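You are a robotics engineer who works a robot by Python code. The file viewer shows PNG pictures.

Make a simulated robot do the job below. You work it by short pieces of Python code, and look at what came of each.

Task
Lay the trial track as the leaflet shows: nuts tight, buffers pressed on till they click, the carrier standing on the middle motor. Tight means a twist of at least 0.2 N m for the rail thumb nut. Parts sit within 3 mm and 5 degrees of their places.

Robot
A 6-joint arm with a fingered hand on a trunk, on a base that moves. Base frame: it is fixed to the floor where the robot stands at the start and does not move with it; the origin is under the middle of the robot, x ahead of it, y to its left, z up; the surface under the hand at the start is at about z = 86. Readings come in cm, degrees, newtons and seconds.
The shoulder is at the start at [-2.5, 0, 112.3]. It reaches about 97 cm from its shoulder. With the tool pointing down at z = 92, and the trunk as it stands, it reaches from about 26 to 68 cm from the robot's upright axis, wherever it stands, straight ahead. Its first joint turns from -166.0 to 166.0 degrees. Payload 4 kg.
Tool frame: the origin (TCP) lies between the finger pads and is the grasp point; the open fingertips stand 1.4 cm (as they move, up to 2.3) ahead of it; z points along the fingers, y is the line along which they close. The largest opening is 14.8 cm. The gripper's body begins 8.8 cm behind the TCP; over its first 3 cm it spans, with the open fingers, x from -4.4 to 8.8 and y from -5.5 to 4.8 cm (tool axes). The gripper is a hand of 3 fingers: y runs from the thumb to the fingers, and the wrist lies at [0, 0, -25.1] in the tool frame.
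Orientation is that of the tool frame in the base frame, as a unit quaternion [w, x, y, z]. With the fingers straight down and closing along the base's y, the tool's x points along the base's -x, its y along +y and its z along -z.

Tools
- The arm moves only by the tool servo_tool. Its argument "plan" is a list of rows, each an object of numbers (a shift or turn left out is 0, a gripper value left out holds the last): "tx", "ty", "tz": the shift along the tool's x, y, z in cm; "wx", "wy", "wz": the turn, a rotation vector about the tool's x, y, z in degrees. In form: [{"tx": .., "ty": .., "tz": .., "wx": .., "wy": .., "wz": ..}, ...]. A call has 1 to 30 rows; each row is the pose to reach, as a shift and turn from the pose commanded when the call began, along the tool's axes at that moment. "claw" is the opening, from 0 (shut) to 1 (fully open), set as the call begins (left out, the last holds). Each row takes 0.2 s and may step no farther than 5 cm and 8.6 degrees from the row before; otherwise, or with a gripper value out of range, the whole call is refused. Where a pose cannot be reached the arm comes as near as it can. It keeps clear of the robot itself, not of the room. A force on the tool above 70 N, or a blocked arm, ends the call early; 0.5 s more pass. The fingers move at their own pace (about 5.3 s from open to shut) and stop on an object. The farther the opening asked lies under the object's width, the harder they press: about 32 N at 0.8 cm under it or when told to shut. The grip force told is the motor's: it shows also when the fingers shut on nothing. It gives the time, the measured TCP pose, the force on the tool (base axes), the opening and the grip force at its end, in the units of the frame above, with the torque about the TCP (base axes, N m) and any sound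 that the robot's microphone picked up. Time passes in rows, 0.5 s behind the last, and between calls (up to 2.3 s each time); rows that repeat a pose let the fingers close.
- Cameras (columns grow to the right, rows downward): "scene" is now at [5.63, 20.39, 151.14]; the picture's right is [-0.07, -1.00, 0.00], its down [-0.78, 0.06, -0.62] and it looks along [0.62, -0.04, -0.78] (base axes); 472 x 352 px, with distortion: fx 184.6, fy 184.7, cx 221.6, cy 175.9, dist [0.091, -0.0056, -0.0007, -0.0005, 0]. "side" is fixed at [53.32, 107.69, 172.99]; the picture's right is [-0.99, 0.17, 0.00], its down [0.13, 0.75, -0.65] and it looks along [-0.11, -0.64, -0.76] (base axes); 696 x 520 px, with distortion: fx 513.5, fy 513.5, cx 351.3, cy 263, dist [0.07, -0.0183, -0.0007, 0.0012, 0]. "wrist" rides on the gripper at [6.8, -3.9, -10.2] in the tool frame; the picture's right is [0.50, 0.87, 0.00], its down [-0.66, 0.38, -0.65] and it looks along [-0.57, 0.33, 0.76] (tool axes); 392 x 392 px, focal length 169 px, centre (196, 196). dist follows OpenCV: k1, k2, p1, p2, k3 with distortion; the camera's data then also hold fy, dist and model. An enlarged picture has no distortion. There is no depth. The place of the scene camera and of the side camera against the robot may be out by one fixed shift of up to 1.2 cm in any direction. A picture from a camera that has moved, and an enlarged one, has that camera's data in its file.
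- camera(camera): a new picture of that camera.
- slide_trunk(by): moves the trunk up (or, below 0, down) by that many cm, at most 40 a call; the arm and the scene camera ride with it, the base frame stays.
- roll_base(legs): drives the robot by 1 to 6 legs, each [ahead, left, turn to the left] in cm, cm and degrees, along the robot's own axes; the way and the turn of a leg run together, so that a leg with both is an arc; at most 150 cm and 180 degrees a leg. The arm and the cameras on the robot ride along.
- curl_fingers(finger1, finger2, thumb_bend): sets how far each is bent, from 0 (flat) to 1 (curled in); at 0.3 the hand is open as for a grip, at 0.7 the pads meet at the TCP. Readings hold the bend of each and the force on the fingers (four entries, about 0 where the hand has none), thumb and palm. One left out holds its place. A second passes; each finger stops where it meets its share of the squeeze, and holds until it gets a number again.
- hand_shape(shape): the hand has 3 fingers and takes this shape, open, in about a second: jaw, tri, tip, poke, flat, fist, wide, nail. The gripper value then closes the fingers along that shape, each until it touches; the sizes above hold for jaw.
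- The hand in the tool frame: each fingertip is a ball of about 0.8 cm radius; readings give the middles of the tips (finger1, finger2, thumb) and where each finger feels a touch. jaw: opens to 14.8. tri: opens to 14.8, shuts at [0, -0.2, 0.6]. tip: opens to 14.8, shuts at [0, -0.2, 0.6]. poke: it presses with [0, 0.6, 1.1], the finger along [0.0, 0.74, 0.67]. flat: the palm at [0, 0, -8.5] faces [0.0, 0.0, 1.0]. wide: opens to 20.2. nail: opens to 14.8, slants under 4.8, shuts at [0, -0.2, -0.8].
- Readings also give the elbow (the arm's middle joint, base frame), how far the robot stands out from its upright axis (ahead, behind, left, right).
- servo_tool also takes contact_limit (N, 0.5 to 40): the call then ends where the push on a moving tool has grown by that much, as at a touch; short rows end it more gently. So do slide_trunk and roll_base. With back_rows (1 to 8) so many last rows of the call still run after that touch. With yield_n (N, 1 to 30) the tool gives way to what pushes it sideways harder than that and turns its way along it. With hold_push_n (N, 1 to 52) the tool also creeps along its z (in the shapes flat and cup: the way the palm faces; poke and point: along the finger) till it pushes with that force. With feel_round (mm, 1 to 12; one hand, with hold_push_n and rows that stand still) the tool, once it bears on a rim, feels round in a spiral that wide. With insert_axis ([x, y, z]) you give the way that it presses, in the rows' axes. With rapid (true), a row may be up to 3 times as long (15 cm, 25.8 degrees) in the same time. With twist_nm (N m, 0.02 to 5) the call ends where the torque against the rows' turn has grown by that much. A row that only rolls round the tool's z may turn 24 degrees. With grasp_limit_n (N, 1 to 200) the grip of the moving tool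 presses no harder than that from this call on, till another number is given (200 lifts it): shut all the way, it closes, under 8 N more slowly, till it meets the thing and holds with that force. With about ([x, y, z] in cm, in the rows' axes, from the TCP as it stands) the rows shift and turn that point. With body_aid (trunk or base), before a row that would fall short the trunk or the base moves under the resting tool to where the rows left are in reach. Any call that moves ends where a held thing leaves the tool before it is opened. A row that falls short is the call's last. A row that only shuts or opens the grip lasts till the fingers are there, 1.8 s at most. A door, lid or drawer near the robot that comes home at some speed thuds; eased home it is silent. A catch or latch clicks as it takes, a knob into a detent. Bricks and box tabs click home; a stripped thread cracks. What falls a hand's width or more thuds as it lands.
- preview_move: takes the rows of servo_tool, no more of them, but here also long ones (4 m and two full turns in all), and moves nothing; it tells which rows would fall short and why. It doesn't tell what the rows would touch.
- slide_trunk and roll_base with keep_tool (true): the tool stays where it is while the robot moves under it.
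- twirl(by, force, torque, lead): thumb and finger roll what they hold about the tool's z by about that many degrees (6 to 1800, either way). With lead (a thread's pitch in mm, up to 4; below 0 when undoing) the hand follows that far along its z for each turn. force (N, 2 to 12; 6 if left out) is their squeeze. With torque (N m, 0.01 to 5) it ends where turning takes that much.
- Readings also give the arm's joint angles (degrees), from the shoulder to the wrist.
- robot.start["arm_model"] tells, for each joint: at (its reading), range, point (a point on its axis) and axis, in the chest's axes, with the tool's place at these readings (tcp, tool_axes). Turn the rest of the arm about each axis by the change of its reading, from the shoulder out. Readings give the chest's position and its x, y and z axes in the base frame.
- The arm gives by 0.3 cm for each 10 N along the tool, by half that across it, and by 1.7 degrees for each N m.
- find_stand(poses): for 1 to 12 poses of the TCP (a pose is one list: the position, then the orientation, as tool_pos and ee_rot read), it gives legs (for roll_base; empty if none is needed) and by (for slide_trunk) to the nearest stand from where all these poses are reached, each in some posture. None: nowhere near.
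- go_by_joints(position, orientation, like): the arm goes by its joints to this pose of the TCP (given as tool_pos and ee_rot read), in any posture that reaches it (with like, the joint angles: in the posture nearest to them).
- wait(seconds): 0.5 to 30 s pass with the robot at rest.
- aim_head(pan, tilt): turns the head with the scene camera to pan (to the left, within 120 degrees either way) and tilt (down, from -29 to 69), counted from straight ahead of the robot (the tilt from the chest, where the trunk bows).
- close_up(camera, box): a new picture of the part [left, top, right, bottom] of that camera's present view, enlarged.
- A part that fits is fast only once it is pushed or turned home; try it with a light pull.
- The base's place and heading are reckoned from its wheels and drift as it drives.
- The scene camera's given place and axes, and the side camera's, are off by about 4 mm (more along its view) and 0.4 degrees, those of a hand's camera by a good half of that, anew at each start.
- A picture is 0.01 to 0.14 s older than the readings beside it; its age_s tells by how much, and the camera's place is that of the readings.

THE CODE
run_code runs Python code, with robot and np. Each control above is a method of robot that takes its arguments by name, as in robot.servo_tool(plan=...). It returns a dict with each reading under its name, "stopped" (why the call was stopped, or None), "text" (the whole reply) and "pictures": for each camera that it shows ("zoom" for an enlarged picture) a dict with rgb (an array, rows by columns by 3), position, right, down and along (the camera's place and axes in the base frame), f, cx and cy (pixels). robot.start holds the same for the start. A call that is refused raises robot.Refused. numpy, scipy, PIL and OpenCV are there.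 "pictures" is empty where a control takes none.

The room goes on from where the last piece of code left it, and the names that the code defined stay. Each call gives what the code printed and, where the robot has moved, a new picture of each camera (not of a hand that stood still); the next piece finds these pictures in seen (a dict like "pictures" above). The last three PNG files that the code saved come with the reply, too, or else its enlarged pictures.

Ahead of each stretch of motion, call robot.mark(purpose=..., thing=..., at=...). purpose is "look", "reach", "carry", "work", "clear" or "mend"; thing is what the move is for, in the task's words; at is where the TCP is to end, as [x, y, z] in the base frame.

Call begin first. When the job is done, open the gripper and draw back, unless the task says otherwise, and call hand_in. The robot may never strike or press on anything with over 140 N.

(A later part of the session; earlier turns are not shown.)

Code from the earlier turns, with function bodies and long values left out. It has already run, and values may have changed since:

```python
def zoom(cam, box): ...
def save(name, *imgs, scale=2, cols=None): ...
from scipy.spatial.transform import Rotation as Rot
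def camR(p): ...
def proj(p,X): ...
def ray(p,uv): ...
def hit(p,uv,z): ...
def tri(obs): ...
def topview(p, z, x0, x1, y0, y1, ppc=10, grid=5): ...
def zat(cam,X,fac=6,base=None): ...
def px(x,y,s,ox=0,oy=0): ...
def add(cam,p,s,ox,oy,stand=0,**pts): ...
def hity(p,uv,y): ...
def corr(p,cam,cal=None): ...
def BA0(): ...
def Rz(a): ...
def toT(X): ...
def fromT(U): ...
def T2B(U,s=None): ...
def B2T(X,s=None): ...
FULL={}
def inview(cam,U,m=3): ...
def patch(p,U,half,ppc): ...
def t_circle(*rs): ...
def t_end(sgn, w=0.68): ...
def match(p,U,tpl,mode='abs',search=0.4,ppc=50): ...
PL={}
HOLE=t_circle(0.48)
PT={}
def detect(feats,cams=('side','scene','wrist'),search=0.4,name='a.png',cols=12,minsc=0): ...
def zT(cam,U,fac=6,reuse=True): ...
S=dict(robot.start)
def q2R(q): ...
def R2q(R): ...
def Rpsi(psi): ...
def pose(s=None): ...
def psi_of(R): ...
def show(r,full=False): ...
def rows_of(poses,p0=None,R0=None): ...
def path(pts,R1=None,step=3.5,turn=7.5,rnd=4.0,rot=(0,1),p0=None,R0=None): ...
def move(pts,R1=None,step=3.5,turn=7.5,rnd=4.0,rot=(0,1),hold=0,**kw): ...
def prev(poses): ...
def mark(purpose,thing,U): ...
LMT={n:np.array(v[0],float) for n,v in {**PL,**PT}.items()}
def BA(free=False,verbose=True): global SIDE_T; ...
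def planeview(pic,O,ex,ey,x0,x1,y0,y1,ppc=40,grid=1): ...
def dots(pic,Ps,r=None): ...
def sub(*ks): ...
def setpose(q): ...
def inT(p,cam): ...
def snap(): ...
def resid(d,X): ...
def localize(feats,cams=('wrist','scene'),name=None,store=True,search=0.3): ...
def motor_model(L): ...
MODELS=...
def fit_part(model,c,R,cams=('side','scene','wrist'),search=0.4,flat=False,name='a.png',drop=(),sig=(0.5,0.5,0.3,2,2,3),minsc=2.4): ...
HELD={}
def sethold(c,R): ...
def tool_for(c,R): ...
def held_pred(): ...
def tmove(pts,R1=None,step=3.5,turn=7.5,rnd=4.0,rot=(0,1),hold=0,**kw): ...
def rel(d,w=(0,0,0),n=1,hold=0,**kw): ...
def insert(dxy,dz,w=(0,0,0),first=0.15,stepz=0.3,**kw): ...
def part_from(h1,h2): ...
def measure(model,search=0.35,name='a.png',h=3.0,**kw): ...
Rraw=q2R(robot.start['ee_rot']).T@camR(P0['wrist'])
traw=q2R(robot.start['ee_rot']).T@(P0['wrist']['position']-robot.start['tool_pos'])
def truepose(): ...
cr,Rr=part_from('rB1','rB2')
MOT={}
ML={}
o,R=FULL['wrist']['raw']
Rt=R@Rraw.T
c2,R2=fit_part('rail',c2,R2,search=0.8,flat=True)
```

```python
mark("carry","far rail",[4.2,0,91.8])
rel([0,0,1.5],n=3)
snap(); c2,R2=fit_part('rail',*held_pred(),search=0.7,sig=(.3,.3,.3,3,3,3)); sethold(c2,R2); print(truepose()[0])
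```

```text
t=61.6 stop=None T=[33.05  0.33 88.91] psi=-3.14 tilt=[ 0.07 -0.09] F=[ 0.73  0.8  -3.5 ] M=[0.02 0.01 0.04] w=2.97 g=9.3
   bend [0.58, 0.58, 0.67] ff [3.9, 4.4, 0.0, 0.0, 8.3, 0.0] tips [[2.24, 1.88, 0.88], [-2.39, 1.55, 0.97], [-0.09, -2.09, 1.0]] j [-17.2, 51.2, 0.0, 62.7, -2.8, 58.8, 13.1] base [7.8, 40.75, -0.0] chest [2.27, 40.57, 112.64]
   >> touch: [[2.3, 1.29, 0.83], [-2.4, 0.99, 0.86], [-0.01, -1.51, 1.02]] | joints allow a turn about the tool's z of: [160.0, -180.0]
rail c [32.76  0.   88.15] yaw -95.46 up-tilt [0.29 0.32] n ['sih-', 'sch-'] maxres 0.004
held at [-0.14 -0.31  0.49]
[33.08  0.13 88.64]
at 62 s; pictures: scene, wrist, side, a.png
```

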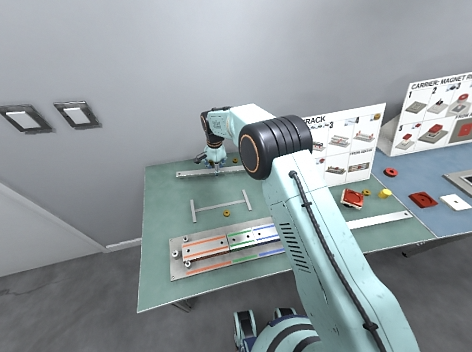

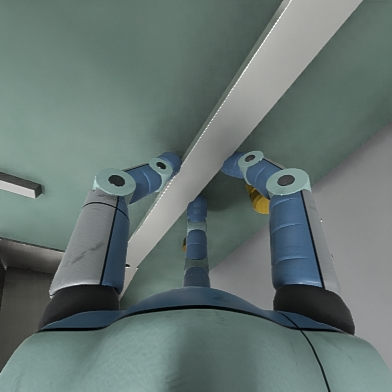

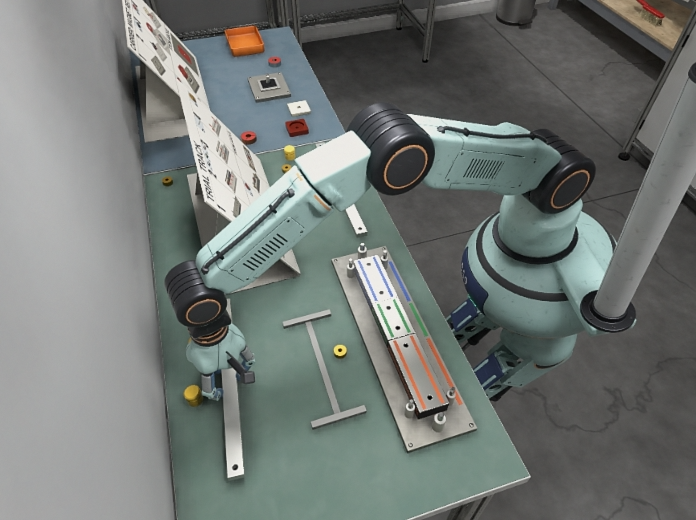

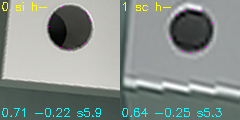

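```python
show(robot.curl_fingers(finger1=0.635,finger2=0.63,thumb_bend=0.70))
def rail_model():
    M={'h+':([16.6,0,0],HOLE,'dark'),'h-':([-16.6,0,0],HOLE,'dark')}
    return M
snap(); c2,R2=fit_part('rail',*held_pred(),search=0.9,sig=(.1,.1,.1,3,3,3)); sethold(c2,R2)
assert S['finger forces'][4]>9
yaw=np.degrees(np.arctan2(R2[1,0],R2[0,0])); p,Rt0=truepose()
Rt=Rz(-90-yaw)@Rt0; pt=np.array([3.85,0,95.0])-Rt@HELD['t']; print(pt,psi_of(Rt))
tmove([[p[0],p[1],96.5],[pt[0],pt[1],96.5],pt],Rt,rnd=4.5,rot=(0.1,0.9),step=3)
NEAR=['sOL','sOR','sGL','sGR','sBL','sBR','postFL','postBL','postFR','postBR','bufL','bufR','nut1','oh+','oh-','gh+','gh-','bh+','bh-','gs+1-1','gs-1-1','os+1-1']
c2,R2=measure('rail',search=0.9,h=1.4,sig=(.3,.3,.3,3,3,3))
```

```text
t=62.5 stop=None T=[33.02  0.33 88.89] psi=-3.14 tilt=[-0.09 -0.07] F=[-0.88  0.23 -3.  ] M=[0.   0.03 0.02] w=2.81 g=17.2
   bend [0.57, 0.57, 0.68] ff [9.1, 7.9, 0.0, 0.1, 16.9, 0.0] tips [[2.42, 2.14, 0.86], [-2.31, 2.1, 0.91], [0.02, -1.55, 0.77]] j [-17.2, 51.2, 0.0, 62.7, -2.8, 58.9, 13.1] base [7.8, 40.75, -0.0] chest [2.26, 40.57, 112.64]
   >> mean force: [-0.17, -0.11, -3.27] | touch: [[2.45, 1.47, 0.77], [-2.25, 1.55, 0.91], [-0.05, -1.1, 0.77]]
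rail c [32.73  0.05 88.14] yaw -95.05 up-tilt [ 0.25 -0.91] n ['sih-', 'sch-'] maxres 0.005
held at [-0.1  -0.31  0.49]
[ 4.16  0.12 95.49] 2.052912228738683
t=65.7 stop=None T=[ 3.98  0.46 95.76] psi=1.73 tilt=[ 0.15 -0.17] F=[-0.35  0.36 -3.1 ] M=[ 0.    0.02 -0.01] w=2.81 g=16.9
   bend [0.57, 0.57, 0.68] ff [9.0, 8.0, 0.0, 0.1, 16.7, 0.0] tips [[2.42, 2.14, 0.86], [-2.31, 2.1, 0.91], [-0.05, -1.46, 0.83]] j [-24.9, 9.4, 0.0, 129.1, -6.1, 34.5, 19.3] base [7.8, 40.75, -0.0] chest [2.25, 40.58, 112.64]
   >> touch: [[2.36, 1.53, 0.83], [-2.27, 1.5, 0.85], [0.0, -1.16, 0.83]] | joints allow a turn about the tool's z of: [150.0, -190.0]
wrist 11 marks, view corr [-0.02 -0.01  0.04  0.01  0.07 -0.02]
scene 19 marks, view corr [ 0.01  0.02 -0.    0.02 -0.01  0.01]
rail c [ 4.25  0.17 95.  ] yaw -88.26 up-tilt [ 0.03 -0.99] n ['sih-', 'sch+', 'sch-', 'wrh+'] maxres 0.003
held at [-0.06  0.15  0.64]
bottom [ 4.25  0.2  93.6 ]
at 66 s; pictures: scene, wrist, side, a.png
```

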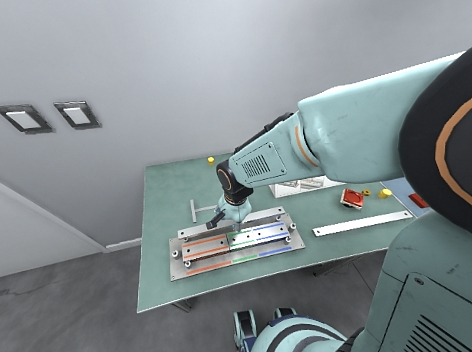

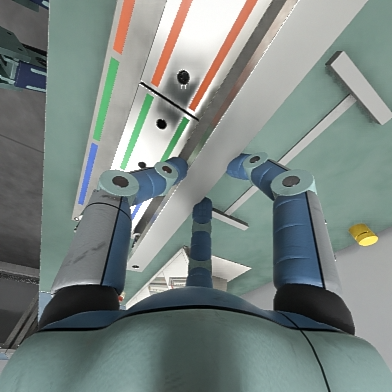

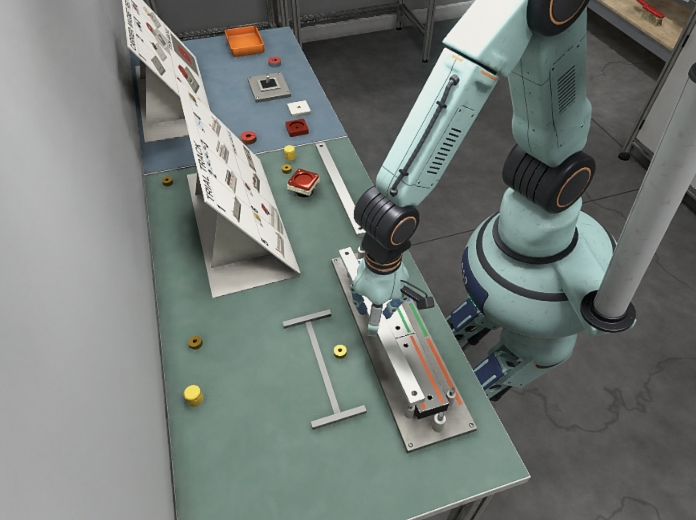

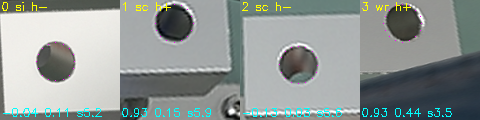

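```python
def t_corner(sx,sy,l=0.7):
    s=np.linspace(0.08,l,14)
    return np.vstack([np.c_[-sx*s,0*s],np.c_[0*s,-sy*s]]),np.vstack([np.tile([0.,sy],(14,1)),np.tile([sx,0.],(14,1))])
MODELS['rail2']=dict(MODELS['rail'])
for sx in(1,-1):
    for sy in(1,-1): MODELS['rail2'][f"c{sx:+d}{sy:+d}"]=([18*sx,1.25*sy,0],t_corner(sx,sy),'abs')
c2,R2=fit_part('rail2',c2,R2,search=0.12,sig=(.3,.3,.3,3,5,3)); sethold(c2,R2)
U=c2+R2@[-18,0,0]; z1=zT('side',U)
save('b.png',planeview(z1,U,[-1,0,0],[0,0,-1],-2,2,-1,2.5,ppc=120,grid=0.5),scale=1)
```

```text
rail2 c [ 4.25  0.17 95.01] yaw -88.26 up-tilt [ 1.57 -0.98] n ['sih+', 'sih-', 'sic+1+1', 'sic+1-1', 'sic-1+1', 'sic-1-1', 'sch+', 'sch-', 'scc+1+1', 'scc+1-1', 'scc-1+1', 'scc-1-1', 'wrh+', 'wrc+1+1'] maxres 0.044
held at [-0.06  0.15  0.63]
at 66 s; pictures: a.png, b.png
```

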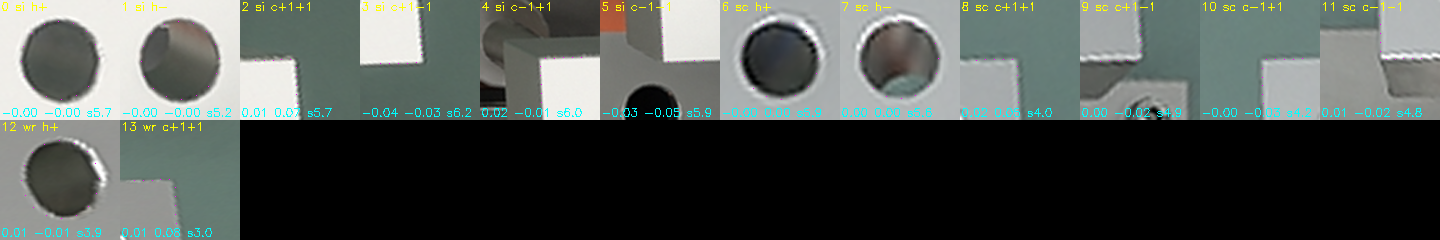

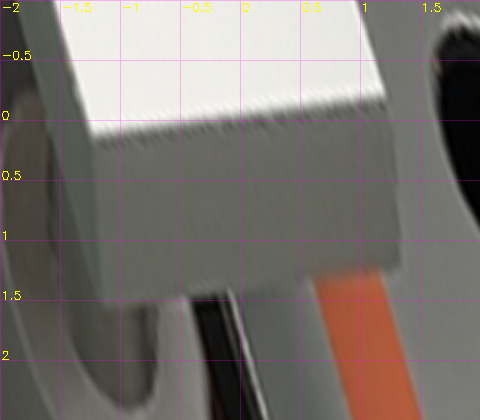

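```python
R2=Rot.from_euler('y',1.6,degrees=True).as_matrix()@R2; sethold(c2,R2)
pt,Rt=tool_for([3.85,0,93.9],Rz(-90)); print(pt)
tmove([pt],Rt,step=0.5,turn=1.5)
def railcheck(u):
    c,R=measure('rail',search=0.5,h=1.4,sig=(.3,.3,.3,3,3,3))
    hb=[c+R@[s*16.6,0,-1.4] for s in(1,-1)]; print('hole errors R,L',hb[0]-[u,-16.6,92.16],hb[1]-[u,16.6,92.16]); return c,R
c2,R2=railcheck(3.85)
```

```text
held at [-0.06  0.15  0.63]
[ 3.66  0.08 94.52]
t=66.9 stop=None T=[ 3.58  0.31 94.75] psi=-0.10 tilt=[ 2.91 -1.28] F=[ 0.09  1.3  -2.7 ] M=[0.   0.02 0.01] w=2.81 g=16.8
   bend [0.57, 0.57, 0.68] ff [9.0, 7.9, 0.0, 0.0, 16.9, 0.0] tips [[2.42, 2.14, 0.86], [-2.31, 2.1, 0.91], [0.01, -1.68, 0.81]] j [-26.0, 9.4, 0.0, 132.1, -11.2, 29.6, 26.8] base [7.8, 40.75, -0.0] chest [2.25, 40.57, 112.64]
   >> touch: [[2.37, 1.53, 0.8], [-2.25, 1.44, 0.89], [-0.06, -1.11, 0.77]] | joints allow a turn about the tool's z of: [140.0, -200.0]
wrist 9 marks, view corr [ 0.06 -0.    0.01  0.    0.06 -0.  ]
scene 19 marks, view corr [ 0.    0.04 -0.01  0.04 -0.01  0.01]
rail c [ 3.92 -0.02 93.98] yaw -90.04 up-tilt [0.48 0.13] n ['sih+', 'sih-', 'sch+', 'sch-', 'wrh+'] maxres 0.013
held at [-0.06  0.15  0.63]
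bottom [ 3.91 -0.02 92.58]
hole errors R,L [ 0.05 -0.02  0.46] [ 0.07 -0.02  0.38]
at 67 s; pictures: scene, wrist, side, a.png
```

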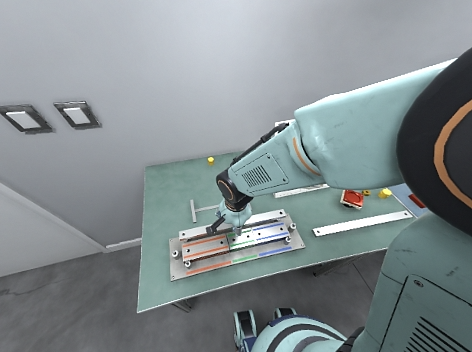

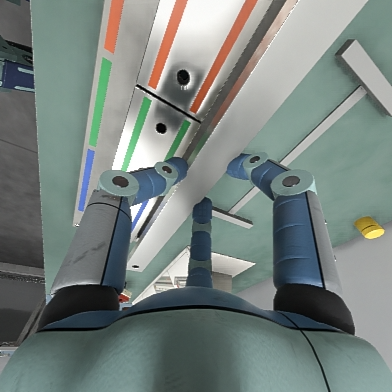

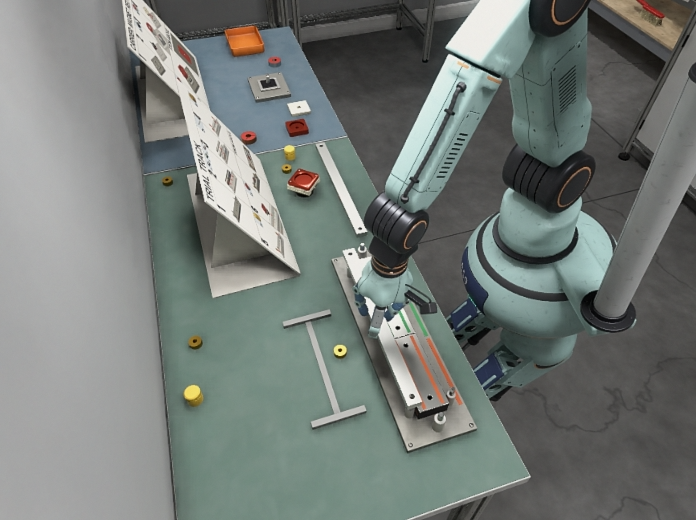

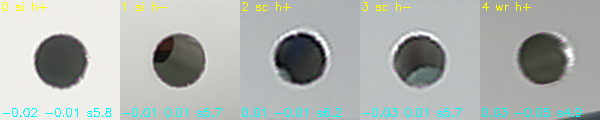

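```python
insert([-0.06,0.02],2.85,stepz=0.35,contact_limit=7)
c2,R2=railcheck(3.85)
```

```text
t=69.4 stop=stopped in row 9: the force on the tool changed by as much as was asked; the commanded pose now lies on the row's line, as far along as the tool got T=[ 3.69  0.21 91.99] psi=-0.10 tilt=[ 2.91 -1.28] F=[ 0.17 -0.23 -1.5 ] M=[-0.03 -0.04  0.05] w=2.82 g=16.9
   bend [0.57, 0.57, 0.68] ff [9.2, 8.0, 0.0, 0.0, 17.5, 0.0] tips [[2.42, 2.14, 0.86], [-2.31, 2.1, 0.91], [0.04, -1.54, 0.77]] j [-25.8, 13.1, 0.0, 132.9, -13.0, 25.1, 28.6] base [7.8, 40.75, -0.0] chest [2.23, 40.56, 112.64]
   >> touch: [[2.42, 1.57, 0.81], [-2.31, 1.46, 0.96], [0.01, -1.09, 0.82]] | joints allow a turn about the tool's z of: [140.0, -200.0] | stopped in row 9: the force on the tool changed by as much as was asked; the commanded pose now lies on the row's line, as far along as the tool got
wrist 10 marks, view corr [ 0.1   0.09 -0.01 -0.02 -0.   -0.04]
scene 21 marks, view corr [ 0.01  0.03 -0.03  0.02 -0.    0.01]
rail c [ 3.9  -0.   91.38] yaw -90.05 up-tilt [ 0.47 -0.04] n ['sih+', 'sih-', 'sch+', 'sch-', 'wrh+'] maxres 0.019
held at [-0.05  0.15  0.58]
bottom [ 3.89  0.   89.98]
hole errors R,L [ 0.03  0.   -2.19] [ 0.06  0.   -2.16]
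at 69 s; pictures: scene, wrist, side, a.png
```

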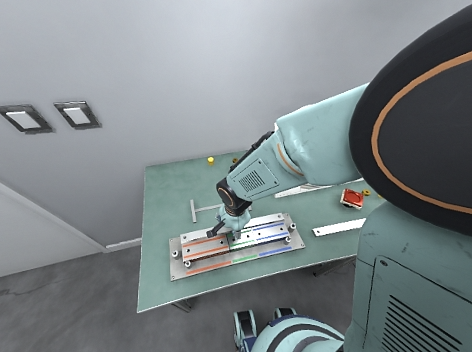

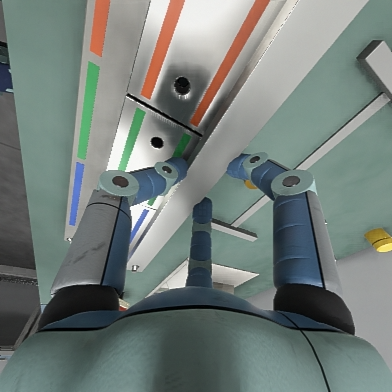

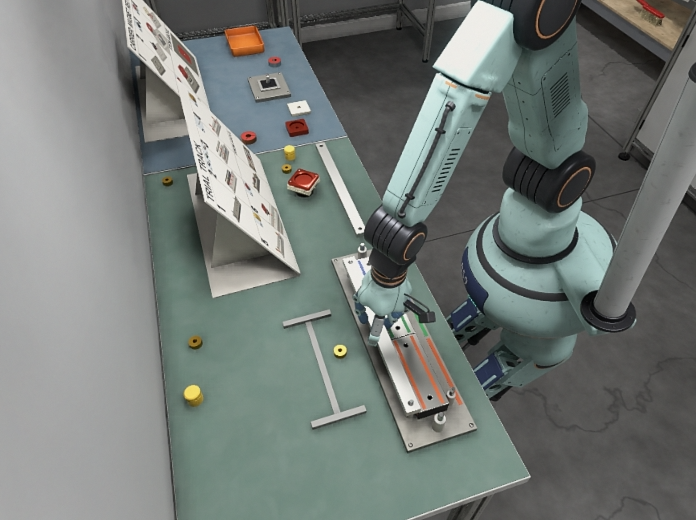

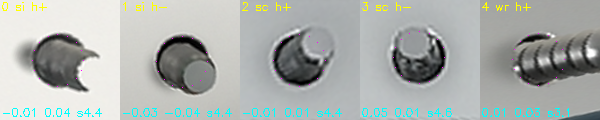

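```python
p,_=truepose()
mark("clear","far rail",[p[0],p[1],95.5])
show(robot.curl_fingers(finger1=0.5,finger2=0.5,thumb_bend=0.575))
cr,Rr=part_from('rA2','rA1')
g=cr+Rr@[0,0.3,0.35]; ps=psi_of(Rr); print(g,ps)
mark("reach","near rail",g)
tmove([[p[0],p[1],96],[g[0],g[1],96],[g[0],g[1],89.6]],Rpsi(ps),rnd=2.5,rot=(0.1,0.9))
for n_ in('rA1','rA2'): PT.pop(n_)
for n_ in list(PL):
    if n_[1:] in('s+1+1','s-1+1'): PL.pop(n_)
BA()
snap(); localize({**sub('nut1','nut3','sOL','sOR','sBR','sBL','bufL','bufR','scFR','scBR')}); c2,R2=fit_part('rail',cr,Rr,flat=True)
print(truepose()[0],psi_of(truepose()[1]))
```

```text
t=70.5 stop=None T=[ 3.71  0.21 91.94] psi=-0.10 tilt=[ 2.91 -1.28] F=[-0.95 -0.26 -0.1 ] M=[ 0.02  0.02 -0.02] w=5.22 g=0.1
   bend [0.5, 0.5, 0.56] ff [0.0, 0.0, 0.0, 0.1, 0.0, 0.0] tips [[3.79, 2.29, 0.61], [-3.83, 2.26, 0.66], [0.0, -3.2, 0.52]] j [-25.8, 13.2, 0.0, 132.8, -13.0, 25.1, 28.6] base [7.79, 40.75, -0.0] chest [2.23, 40.56, 112.64]
   >> mean force: [0.12, 0.1, -0.12]
[ -2.29 -45.87  87.5 ] 0.03647660287320625
t=74.6 stop=None T=[ -2.2  -45.67  89.51] psi=0.19 tilt=[-0.24  0.1 ] F=[-0.07  0.21 -0.2 ] M=[-0.01 -0.04  0.05] w=5.23 g=0.1
   bend [0.5, 0.5, 0.57] ff [0.0, 0.0, 0.1, 0.1, 0.1, 0.0] tips [[3.93, 2.3, 0.51], [-3.92, 2.36, 0.62], [0.0, -3.2, 0.52]] j [42.9, 28.8, 0.0, 111.2, 9.3, 34.9, -59.1] base [7.8, 40.75, -0.0] chest [2.24, 40.56, 112.64]
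   >> joints allow a turn about the tool's z of: [230.0, -110.0]
rms 0.0058 []
cal [ 0.11 -0.22 -0.61 -0.14 -0.03  0.24] [-0.06 -0.    0.25 -0.02  0.19 -0.01] stand [35.15 54.35 -0.15  8.56]
(19, 'wrist') [ 0.03 -0.02 -0.01  0.02  0.04  0.01]
(20, 'scene') [ 0.    0.01 -0.02  0.01  0.    0.  ]
(20, 'wrist') [ 0.07  0.05 -0.03 -0.05 -0.01 -0.03]
wrist 1 marks, view corr [0. 0. 0. 0. 0. 0.]
scene 10 marks, view corr [-0.   -0.   -0.01 -0.01  0.01 -0.01]
rail c [ -2.61 -45.87  87.15] yaw -90.07 up-tilt [-0. -0.] n ['sih-', 'sch+', 'sch-', 'wrh+'] maxres 0.030
[ -2.15 -45.79  89.44] 0.24537151983126435
at 75 s; pictures: scene, wrist, side, a.png
```

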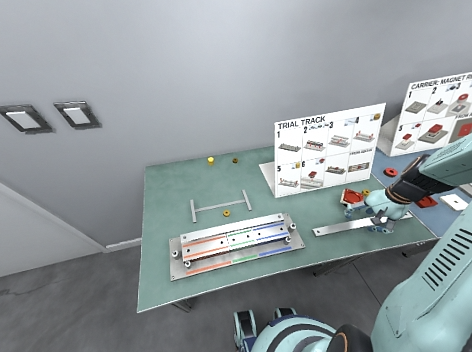

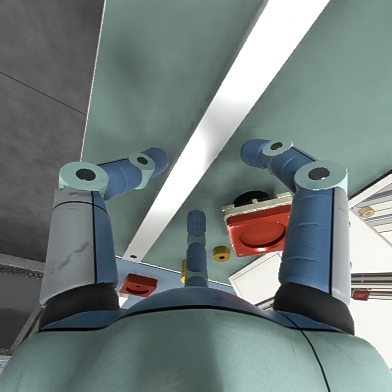

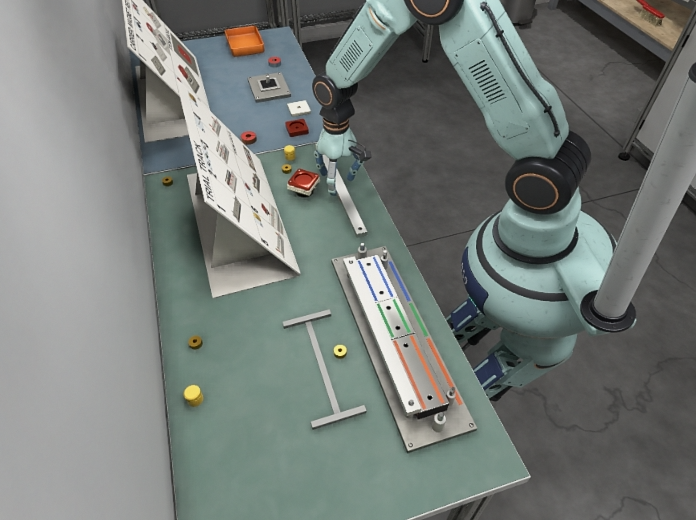

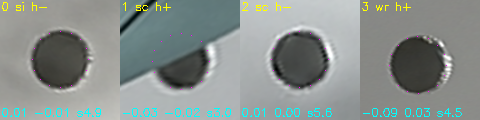

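```python
CZ=zT('wrist',[6.2,-47.4,88.5],3,reuse=False); save('b.png',np.rot90(CZ['rgb'],2),scale=1.5)
insert([-0.2,-0.08],1.95,w=(0,0,-0.2),first=0.5,stepz=0.7,contact_limit=5)
show(robot.curl_fingers(finger1=0.63,finger2=0.63,thumb_bend=0.70))
t=np.array(S['fingertips']); assert t[0,0]-t[1,0]>3 and t[:,2].min()>0.45 and S['finger forces'][4]>8
snap(); c2,R2=fit_part('rail',cr,Rr,search=0.8,flat=True); sethold(c2,R2)
```

```text
t=75.8 stop=None T=[ -2.36 -45.71  87.82] psi=0.20 tilt=[-0.24  0.1 ] F=[0.41 0.04 1.1 ] M=[ 0.02 -0.03  0.02] w=5.23 g=0.1
   bend [0.5, 0.5, 0.57] ff [0.0, 0.0, 0.0, 0.0, 0.0, 0.0] tips [[3.93, 2.3, 0.51], [-3.92, 2.36, 0.62], [0.0, -3.2, 0.52]] j [43.0, 30.9, 0.0, 111.6, 10.0, 32.3, -60.0] base [7.8, 40.75, -0.0] chest [2.23, 40.56, 112.64]
   >> joints allow a turn about the tool's z of: [230.0, -110.0]
t=77.0 stop=None T=[ -2.63 -45.56  88.08] psi=0.11 tilt=[-0.56  0.12] F=[-3.04 -0.05  7.  ] M=[0.01 0.14 0.01] w=2.86 g=18.7
   bend [0.58, 0.57, 0.69] ff [7.7, 7.9, 0.0, 0.1, 21.7, 0.1] tips [[2.42, 1.84, 0.77], [-2.45, 1.83, 0.8], [0.05, -1.88, 0.93]] j [42.9, 30.7, 0.0, 111.5, 9.1, 32.9, -59.1] base [7.79, 40.75, -0.0] chest [2.16, 40.45, 112.61]
   >> mean force: [-1.38, -0.37, 5.63] | touch: [[2.41, 1.17, 0.85], [-2.41, 1.28, 0.75], [0.01, -1.57, 1.18]]
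rail c [ -2.74 -45.87  87.15] yaw -89.90 up-tilt [-0.  0.] n ['sih-', 'sch+', 'sch-'] maxres 0.005
held at [ 0.01 -0.1   0.74]
at 77 s; pictures: scene, wrist, side, b.png, a.png
```

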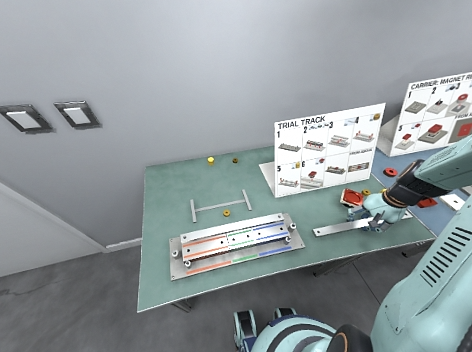

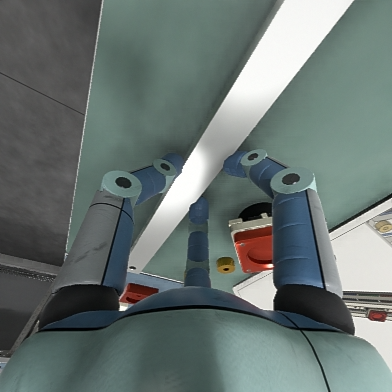

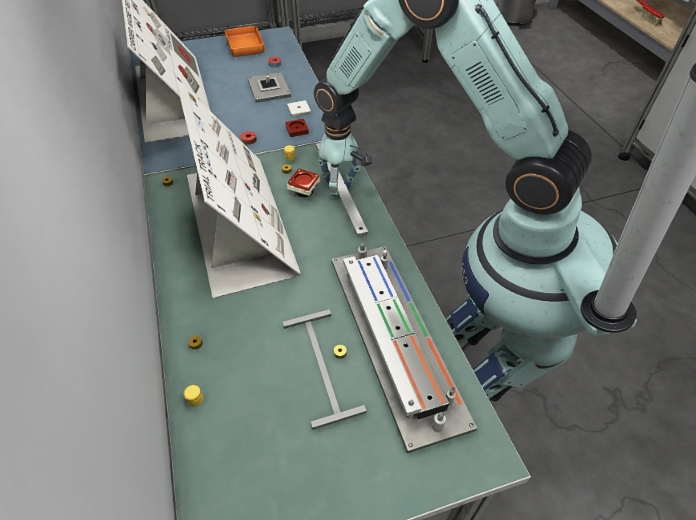

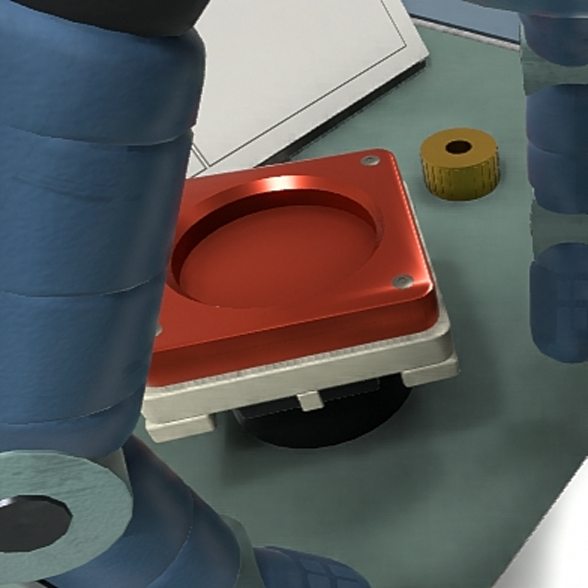

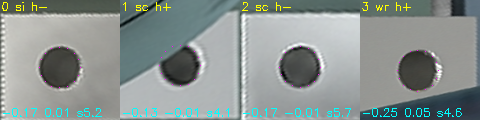

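```python
mark("carry","near rail",[-3.9,0,92.0])
rel([0,0,1.5],n=3)
snap(); c2,R2=fit_part('rail',*held_pred(),search=0.8,sig=(.3,.3,.3,3,3,3)); sethold(c2,R2); print(truepose()[0])
def endface(c,R):
    U=c+R@[-18,0,0]; z1=zT('side',U); ex=-np.array([R[0,1],R[1,1],0])
    return planeview(z1,U,ex,[0,0,-1],-2,2,-1,2.5,ppc=120,grid=0.5)
save('b.png',endface(c2,R2),scale=1)
```

```text
t=78.0 stop=None T=[ -2.47 -45.81  89.16] psi=0.20 tilt=[-0.15  0.17] F=[ 0.64  0.21 -2.9 ] M=[0.   0.02 0.03] w=2.89 g=16.0
   bend [0.57, 0.57, 0.69] ff [8.0, 8.1, 0.1, 0.0, 16.1, 0.0] tips [[2.5, 1.81, 0.75], [-2.45, 1.81, 0.85], [0.01, -1.72, 0.98]] j [43.2, 29.2, 0.0, 111.6, 9.6, 34.0, -59.7] base [7.8, 40.75, -0.0] chest [2.38, 40.52, 112.69]
   >> touch: [[2.5, 1.35, 0.76], [-2.45, 1.39, 0.76], [0.01, -1.26, 1.03]] | joints allow a turn about the tool's z of: [230.0, -110.0]
rail c [ -2.42 -45.91  88.22] yaw -89.75 up-tilt [-0.39 -0.01] n ['sih-', 'sch+', 'sch-', 'wrh+'] maxres 0.068
held at [0.05 0.05 0.72]
[ -2.47 -45.96  88.94]
at 78 s; pictures: scene, wrist, side, a.png, b.png
```

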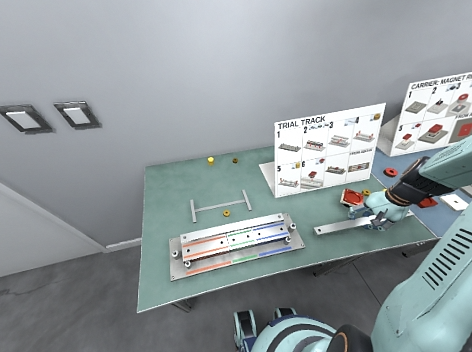

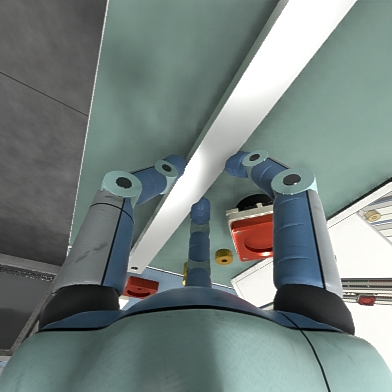

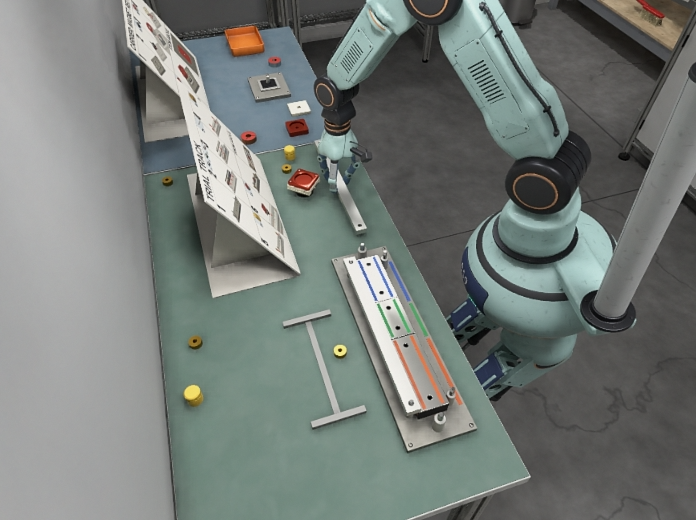

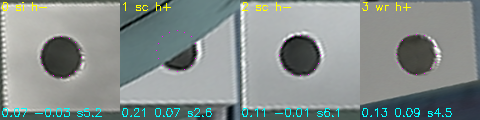

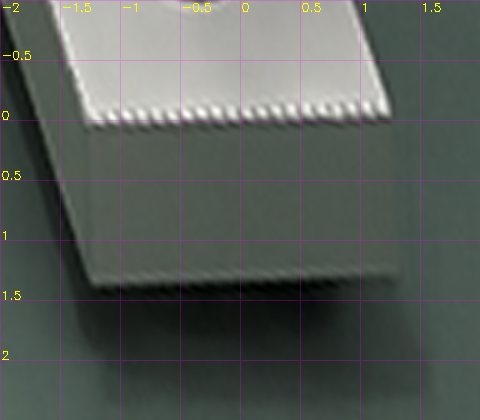

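```python
R2=Rot.from_euler('y',2.3,degrees=True).as_matrix()@R2; sethold(c2,R2)
pt,Rt=tool_for([-3.85,0,94.6],Rz(-90)); p,_=truepose()
tmove([[p[0],p[1],96.3],[pt[0],pt[1],96.3],pt],Rt,rnd=3,rot=(0.1,0.9),step=3)
c2,R2=railcheck(-3.85); save('b.png',endface(c2,R2),scale=1)
```

```text
held at [0.05 0.05 0.72]
t=82.5 stop=None T=[-3.65  0.21 95.7 ] psi=-0.45 tilt=[1.95 0.01] F=[-0.69  0.81 -3.5 ] M=[0.   0.01 0.01] w=2.89 g=15.9
   bend [0.57, 0.57, 0.69] ff [7.9, 8.1, 0.0, 0.1, 16.0, 0.0] tips [[2.53, 1.87, 0.85], [-2.45, 1.81, 0.85], [0.01, -1.72, 0.98]] j [-29.0, 0.7, 0.0, 143.5, -9.6, 27.4, 28.9] base [7.8, 40.75, -0.0] chest [2.38, 40.53, 112.69]
   >> touch: [[2.52, 1.33, 0.78], [-2.37, 1.39, 0.74], [-0.01, -1.22, 1.04]] | joints allow a turn about the tool's z of: [140.0, -200.0]
wrist 4 marks, view corr [ 0.    0.17  0.01 -0.08  0.04 -0.07]
scene 11 marks, view corr [-0.01  0.01 -0.01  0.01  0.    0.  ]
rail c [-3.56 -0.02 94.7 ] yaw -90.22 up-tilt [-0.19  0.15] n ['sih+', 'sih-', 'sch+', 'sch-', 'wrh+'] maxres 0.005
held at [ 0.07 -0.    0.74]
bottom [-3.55 -0.02 93.3 ]
hole errors R,L [ 0.23 -0.02  1.18] [ 0.36 -0.02  1.09]
at 82 s; pictures: scene, wrist, side, a.png, b.png
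```

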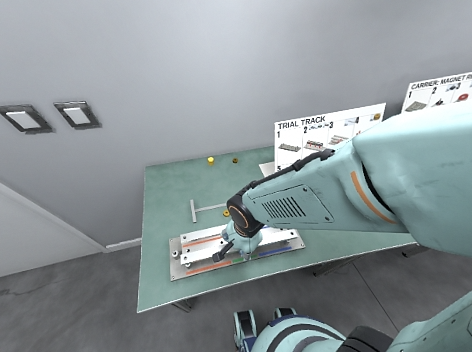

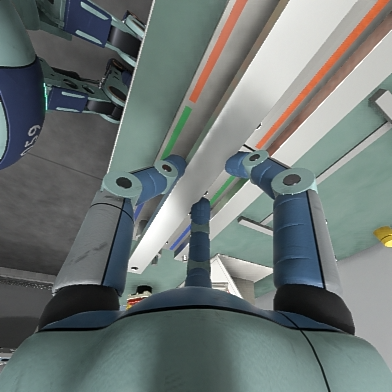

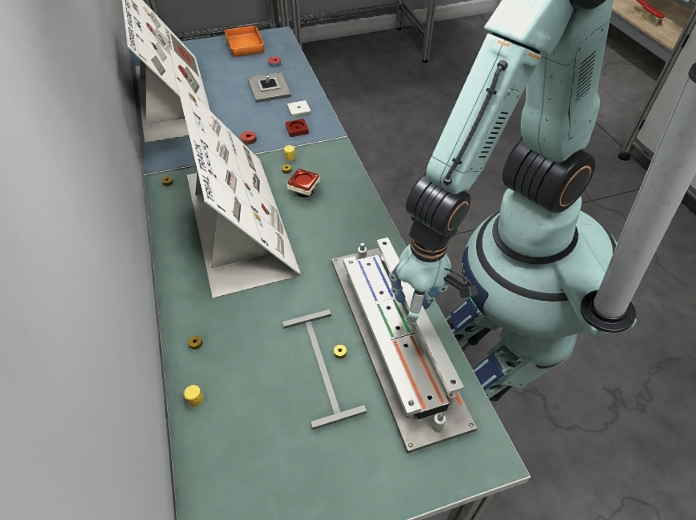

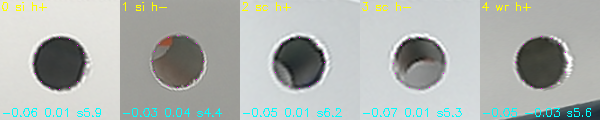

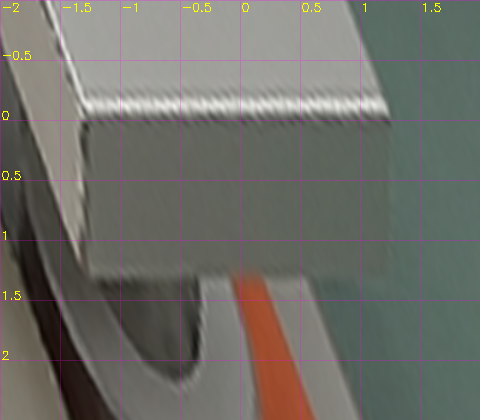

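```python
p,R=pose(); print(prev([(p+[-0.3,0,-0.8],R),(p+[-0.35,0,-3.6],R)]))
pt,Rt=tool_for([-3.85,0,93.88],Rz(-90))
tmove([pt],Rt,step=0.5,turn=1.5)
c2,R2=railcheck(-3.85)
e=np.array([-3.85,0])-(c2-1.4*R2[:,2])[:2]; ey=-90-np.degrees(np.arctan2(R2[1,0],R2[0,0])); print(e,ey)
if np.abs(e).max()<0.2 and abs(ey)<0.5:
    insert(e,c2[2]-91.38+0.3,w=(0,0,ey),first=0.1,stepz=0.35,contact_limit=7)
    c2,R2=railcheck(-3.85)
```

```text
every row is in reach
fingertips at the last pose, as now bent (base frame): [[32.7, 56.7, 91.0], [33.4, 51.9, 91.0], [29.5, 53.7, 90.8]]
t=83.3 stop=None T=[-3.92  0.13 94.86] psi=-0.37 tilt=[ 2.11 -0.  ] F=[-1.    0.05 -4.4 ] M=[0.03 0.02 0.02] w=2.89 g=15.7
   bend [0.57, 0.57, 0.69] ff [7.9, 8.1, 0.0, 0.1, 16.0, 0.0] tips [[2.53, 1.87, 0.85], [-2.45, 1.81, 0.85], [0.01, -1.72, 0.98]] j [-29.0, 1.7, 0.0, 144.4, -10.1, 25.6, 29.6] base [7.8, 40.75, -0.0] chest [2.38, 40.54, 112.69]
   >> touch: [[2.47, 1.37, 0.77], [-2.35, 1.45, 0.76], [0.02, -1.18, 1.07]] | joints allow a turn about the tool's z of: [140.0, -200.0]
wrist 6 marks, view corr [ 0.01  0.04 -0.03 -0.12 -0.02 -0.  ]
scene 10 marks, view corr [-0.01  0.01  0.01  0.01  0.   -0.01]
rail c [-3.89 -0.03 93.89] yaw -90.21 up-tilt [-0.15  0.07] n ['sih+', 'sih-', 'sch+', 'sch-', 'wrh+'] maxres 0.014
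held at [ 0.06 -0.01  0.72]
bottom [-3.88 -0.03 92.49]
hole errors R,L [-0.09 -0.03  0.35] [ 0.03 -0.03  0.31]
[0.03 0.03] 0.208859303081681
t=85.0 stop=stopped in row 6: the force on the tool changed by as much as was asked; the commanded pose now lies on the row's line, as far along as the tool got T=[-3.97  0.31 93.59] psi=0.12 tilt=[2.04 0.09] F=[ 0.11 -0.62 -1.9 ] M=[-0.02  0.01  0.  ] w=2.87 g=16.4
   bend [0.57, 0.57, 0.69] ff [8.4, 8.1, 0.1, 0.0, 16.8, 0.1] tips [[2.4, 2.05, 0.75], [-2.5, 2.02, 0.9], [0.01, -1.66, 0.85]] j [-29.2, 3.8, 0.0, 144.9, -11.2, 23.1, 30.4] base [7.8, 40.75, -0.0] chest [2.37, 40.52, 112.69]
   >> touch: [[2.34, 1.46, 0.75], [-2.48, 1.47, 0.83], [-0.01, -1.22, 1.04]] | joints allow a turn about the tool's z of: [140.0, -200.0] | stopped in row 6: the force on the tool changed by as much as was asked; the commanded pose now lies on the row's line, as far along as the tool got
wrist 6 marks, view corr [ 0.06 -0.01 -0.08 -0.   -0.04  0.03]
scene 12 marks, view corr [0.01 0.03 0.   0.02 0.   0.  ]
rail c [-3.89  0.09 92.75] yaw -89.97 up-tilt [-0.14 -0.  ] n ['sih+', 'sih-', 'sch+', 'sch-', 'wrh+'] maxres 0.012
held at [0.04 0.05 0.7 ]
bottom [-3.88  0.09 91.35]
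hole errors R,L [-0.03  0.09 -0.81] [-0.04  0.09 -0.81]
at 85 s; pictures: scene, wrist, side, a.png
```

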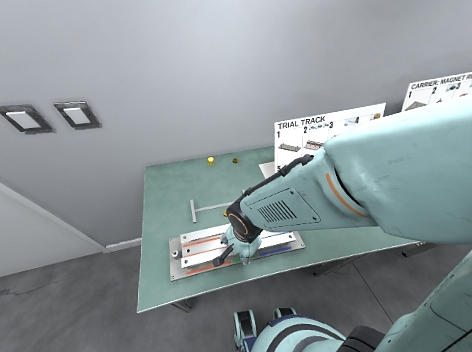

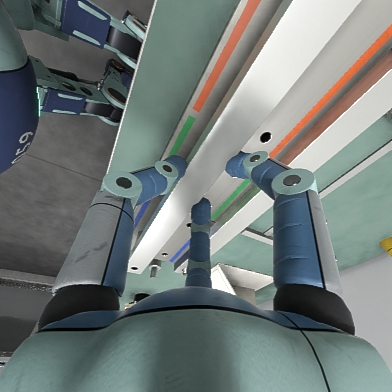

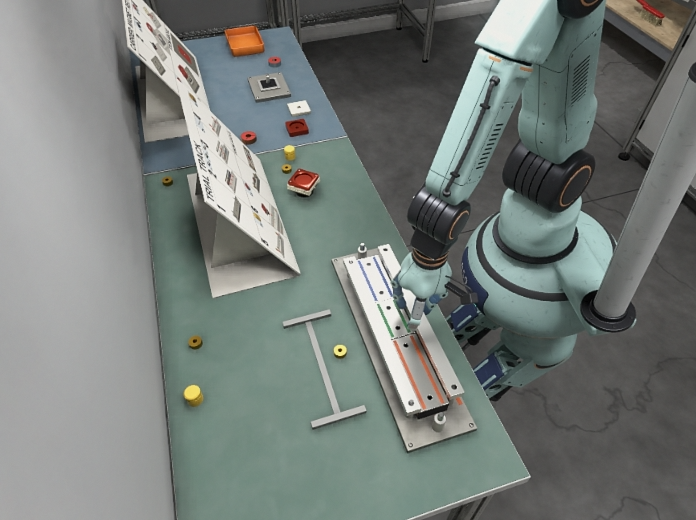

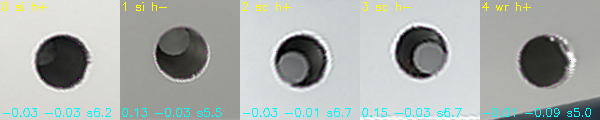

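```python
insert([0.02,-0.11],1.65,first=0.0,stepz=0.3,contact_limit=7)
c2,R2=railcheck(-3.85)
```

```text
t=87.3 stop=stopped in row 7: the force on the tool changed by as much as was asked; the commanded pose now lies on the row's line, as far along as the tool got T=[-3.92  0.17 92.31] psi=0.12 tilt=[2.04 0.09] F=[ 0.18 -0.13 -1.3 ] M=[-0.02 -0.02  0.  ] w=2.87 g=16.8
   bend [0.57, 0.57, 0.69] ff [8.3, 8.1, 0.0, 0.0, 16.5, 0.1] tips [[2.4, 2.05, 0.75], [-2.33, 1.95, 0.93], [-0.03, -1.57, 0.83]] j [-28.7, 6.3, 0.0, 145.3, -12.6, 20.1, 31.4] base [7.8, 40.75, -0.0] chest [2.37, 40.53, 112.69]
   >> touch: [[2.46, 1.49, 0.77], [-2.36, 1.41, 0.79], [-0.06, -1.26, 1.06]] | joints allow a turn about the tool's z of: [140.0, -200.0] | stopped in row 7: the force on the tool changed by as much as was asked; the commanded pose now lies on the row's line, as far along as the tool got
wrist 6 marks, view corr [ 0.03 -0.08 -0.02  0.07  0.02  0.01]
scene 12 marks, view corr [-0.03  0.    0.   -0.01  0.02 -0.01]
rail c [-3.83 -0.02 91.38] yaw -89.97 up-tilt [-0.19  0.04] n ['sih+', 'sih-', 'sch+', 'sch-', 'wrh+'] maxres 0.022
held at [0.05 0.05 0.68]
bottom [-3.83 -0.02 89.98]
hole errors R,L [ 0.03 -0.02 -2.17] [ 0.01 -0.02 -2.19]
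at 87 s; pictures: scene, wrist, side, a.png
```

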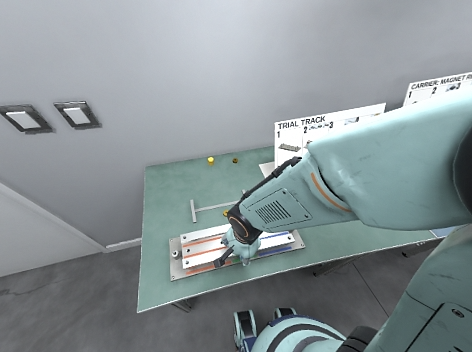

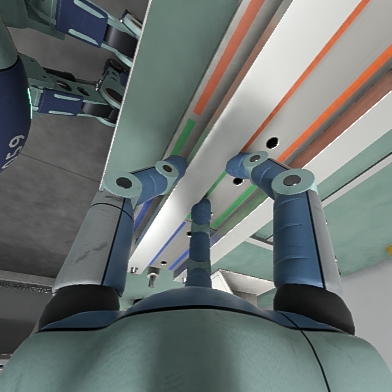

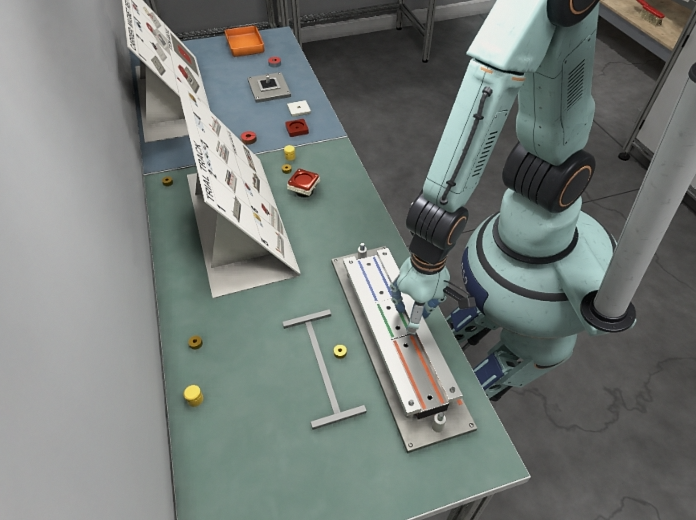

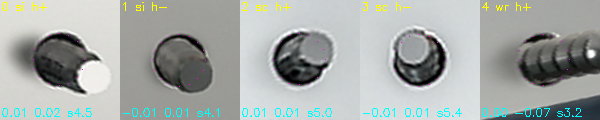

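```python
ims=[]
for cam,U in(('wrist',[-3.85,-16.6,92.16]),('wrist',[3.85,-16.6,92.16]),('side',[3.85,-16.6,92.16])):
    z1=zT(cam,U,6,reuse=False); d=np.array(U)-z1['position']; d[2]=0; d/=np.linalg.norm(d)
    ims.append(planeview(z1,np.array(U)-0.4*d,[d[1],-d[0],0],[0,0,-1],-0.7,0.7,-0.5,1.1,ppc=300,grid=0.5))
save('a.png',*ims,scale=1)
```

```text
at 87 s; pictures: a.png
```

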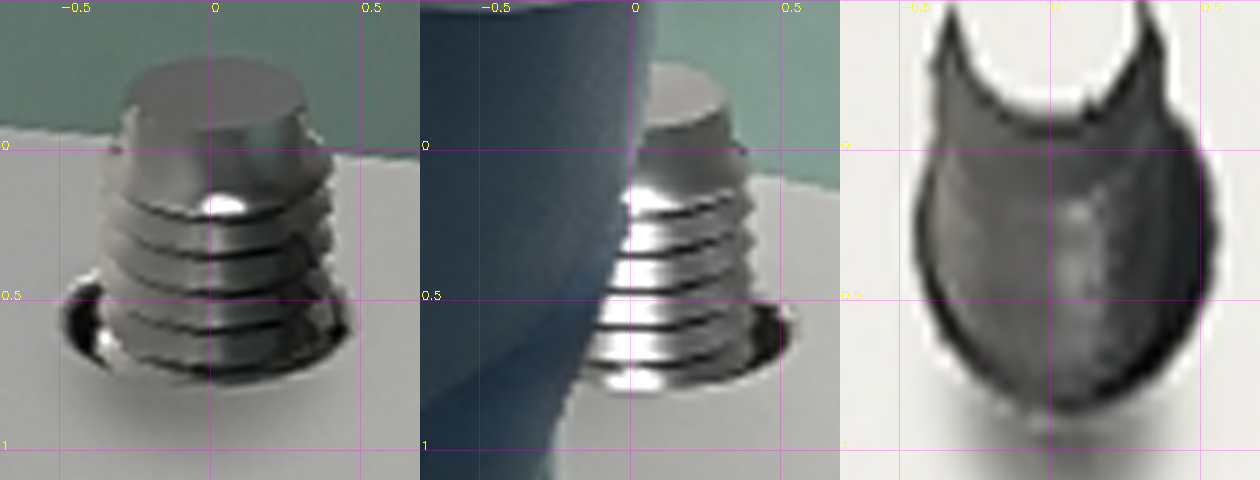

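```python
p,_=truepose()
mark("clear","near rail",[p[0],p[1],95.5])
show(robot.hand_shape(shape='tip'))
N=LMT['nut1']; mark("reach","first rail thumb nut",[N[0],N[1],87.4])
tmove([[p[0],p[1],95.5],[N[0],N[1],95.5],[N[0],N[1],93.0]],Rpsi(55),rnd=2,rot=(0.12,0.9),step=1.35,claw=0.26)
PT.pop('nut1')
for n_ in list(PL):
    if n_[1:] in('s+1-1','s-1-1'): PL.pop(n_)
snap(); localize({**sub('nut2','oh+','oh-','gh+','gh-','bh+','bh-','bufL','bufR','scBL','scBR','postBL','postBR','sOL','sBR')}); c2,R2=fit_part('nut',N,np.eye(3),flat=True)
print(truepose()[0],psi_of(truepose()[1]))
```

```text
t=88.2 stop=None T=[-3.99  0.14 92.16] psi=0.12 tilt=[2.04 0.09] F=[-1.07  0.26  0.4 ] M=[-0.01 -0.01  0.01] w=14.23 g=0.0
   bend [0.31, 0.31, 0.32] ff [0.0, 0.0, 0.1, 0.1, 0.0, 0.1] tips [[6.91, 4.02, 0.67], [-6.8, 3.95, 0.67], [-0.02, -7.85, 0.85]] j [-28.7, 6.4, 0.0, 145.3, -12.7, 20.0, 31.5] base [7.8, 40.75, -0.0] chest [2.38, 40.53, 112.69]
t=92.1 stop=None T=[11.54  0.65 92.95] psi=54.73 tilt=[-0.32  0.13] F=[ 0.08 -0.11  0.2 ] M=[ 0.01 -0.    0.  ] w=3.82 g=0.0
   bend [0.6, 0.6, 0.6] ff [0.0, 0.0, 0.0, 0.0, 0.0, 0.0] tips [[2.23, 1.42, 0.65], [-2.26, 1.42, 0.6], [0.07, -2.73, 0.59]] j [-22.1, 20.8, 0.0, 115.7, -4.5, 36.7, -38.0] base [7.79, 40.75, -0.0] chest [2.36, 40.53, 112.69]
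   >> joints allow a turn about the tool's z of: [210.0, -130.0]
wrist 1 marks, view corr [0. 0. 0. 0. 0. 0.]
scene 14 marks, view corr [ 0.   -0.03  0.   -0.02 -0.01 -0.  ]
nut c [11.57  0.48 86.99] yaw 0.00 up-tilt [0. 0.] n ['sih', 'sch', 'wrh'] maxres 0.033
[11.62  0.63 92.79] 54.956208917936074
at 92 s; pictures: scene, wrist, side, a.png
```

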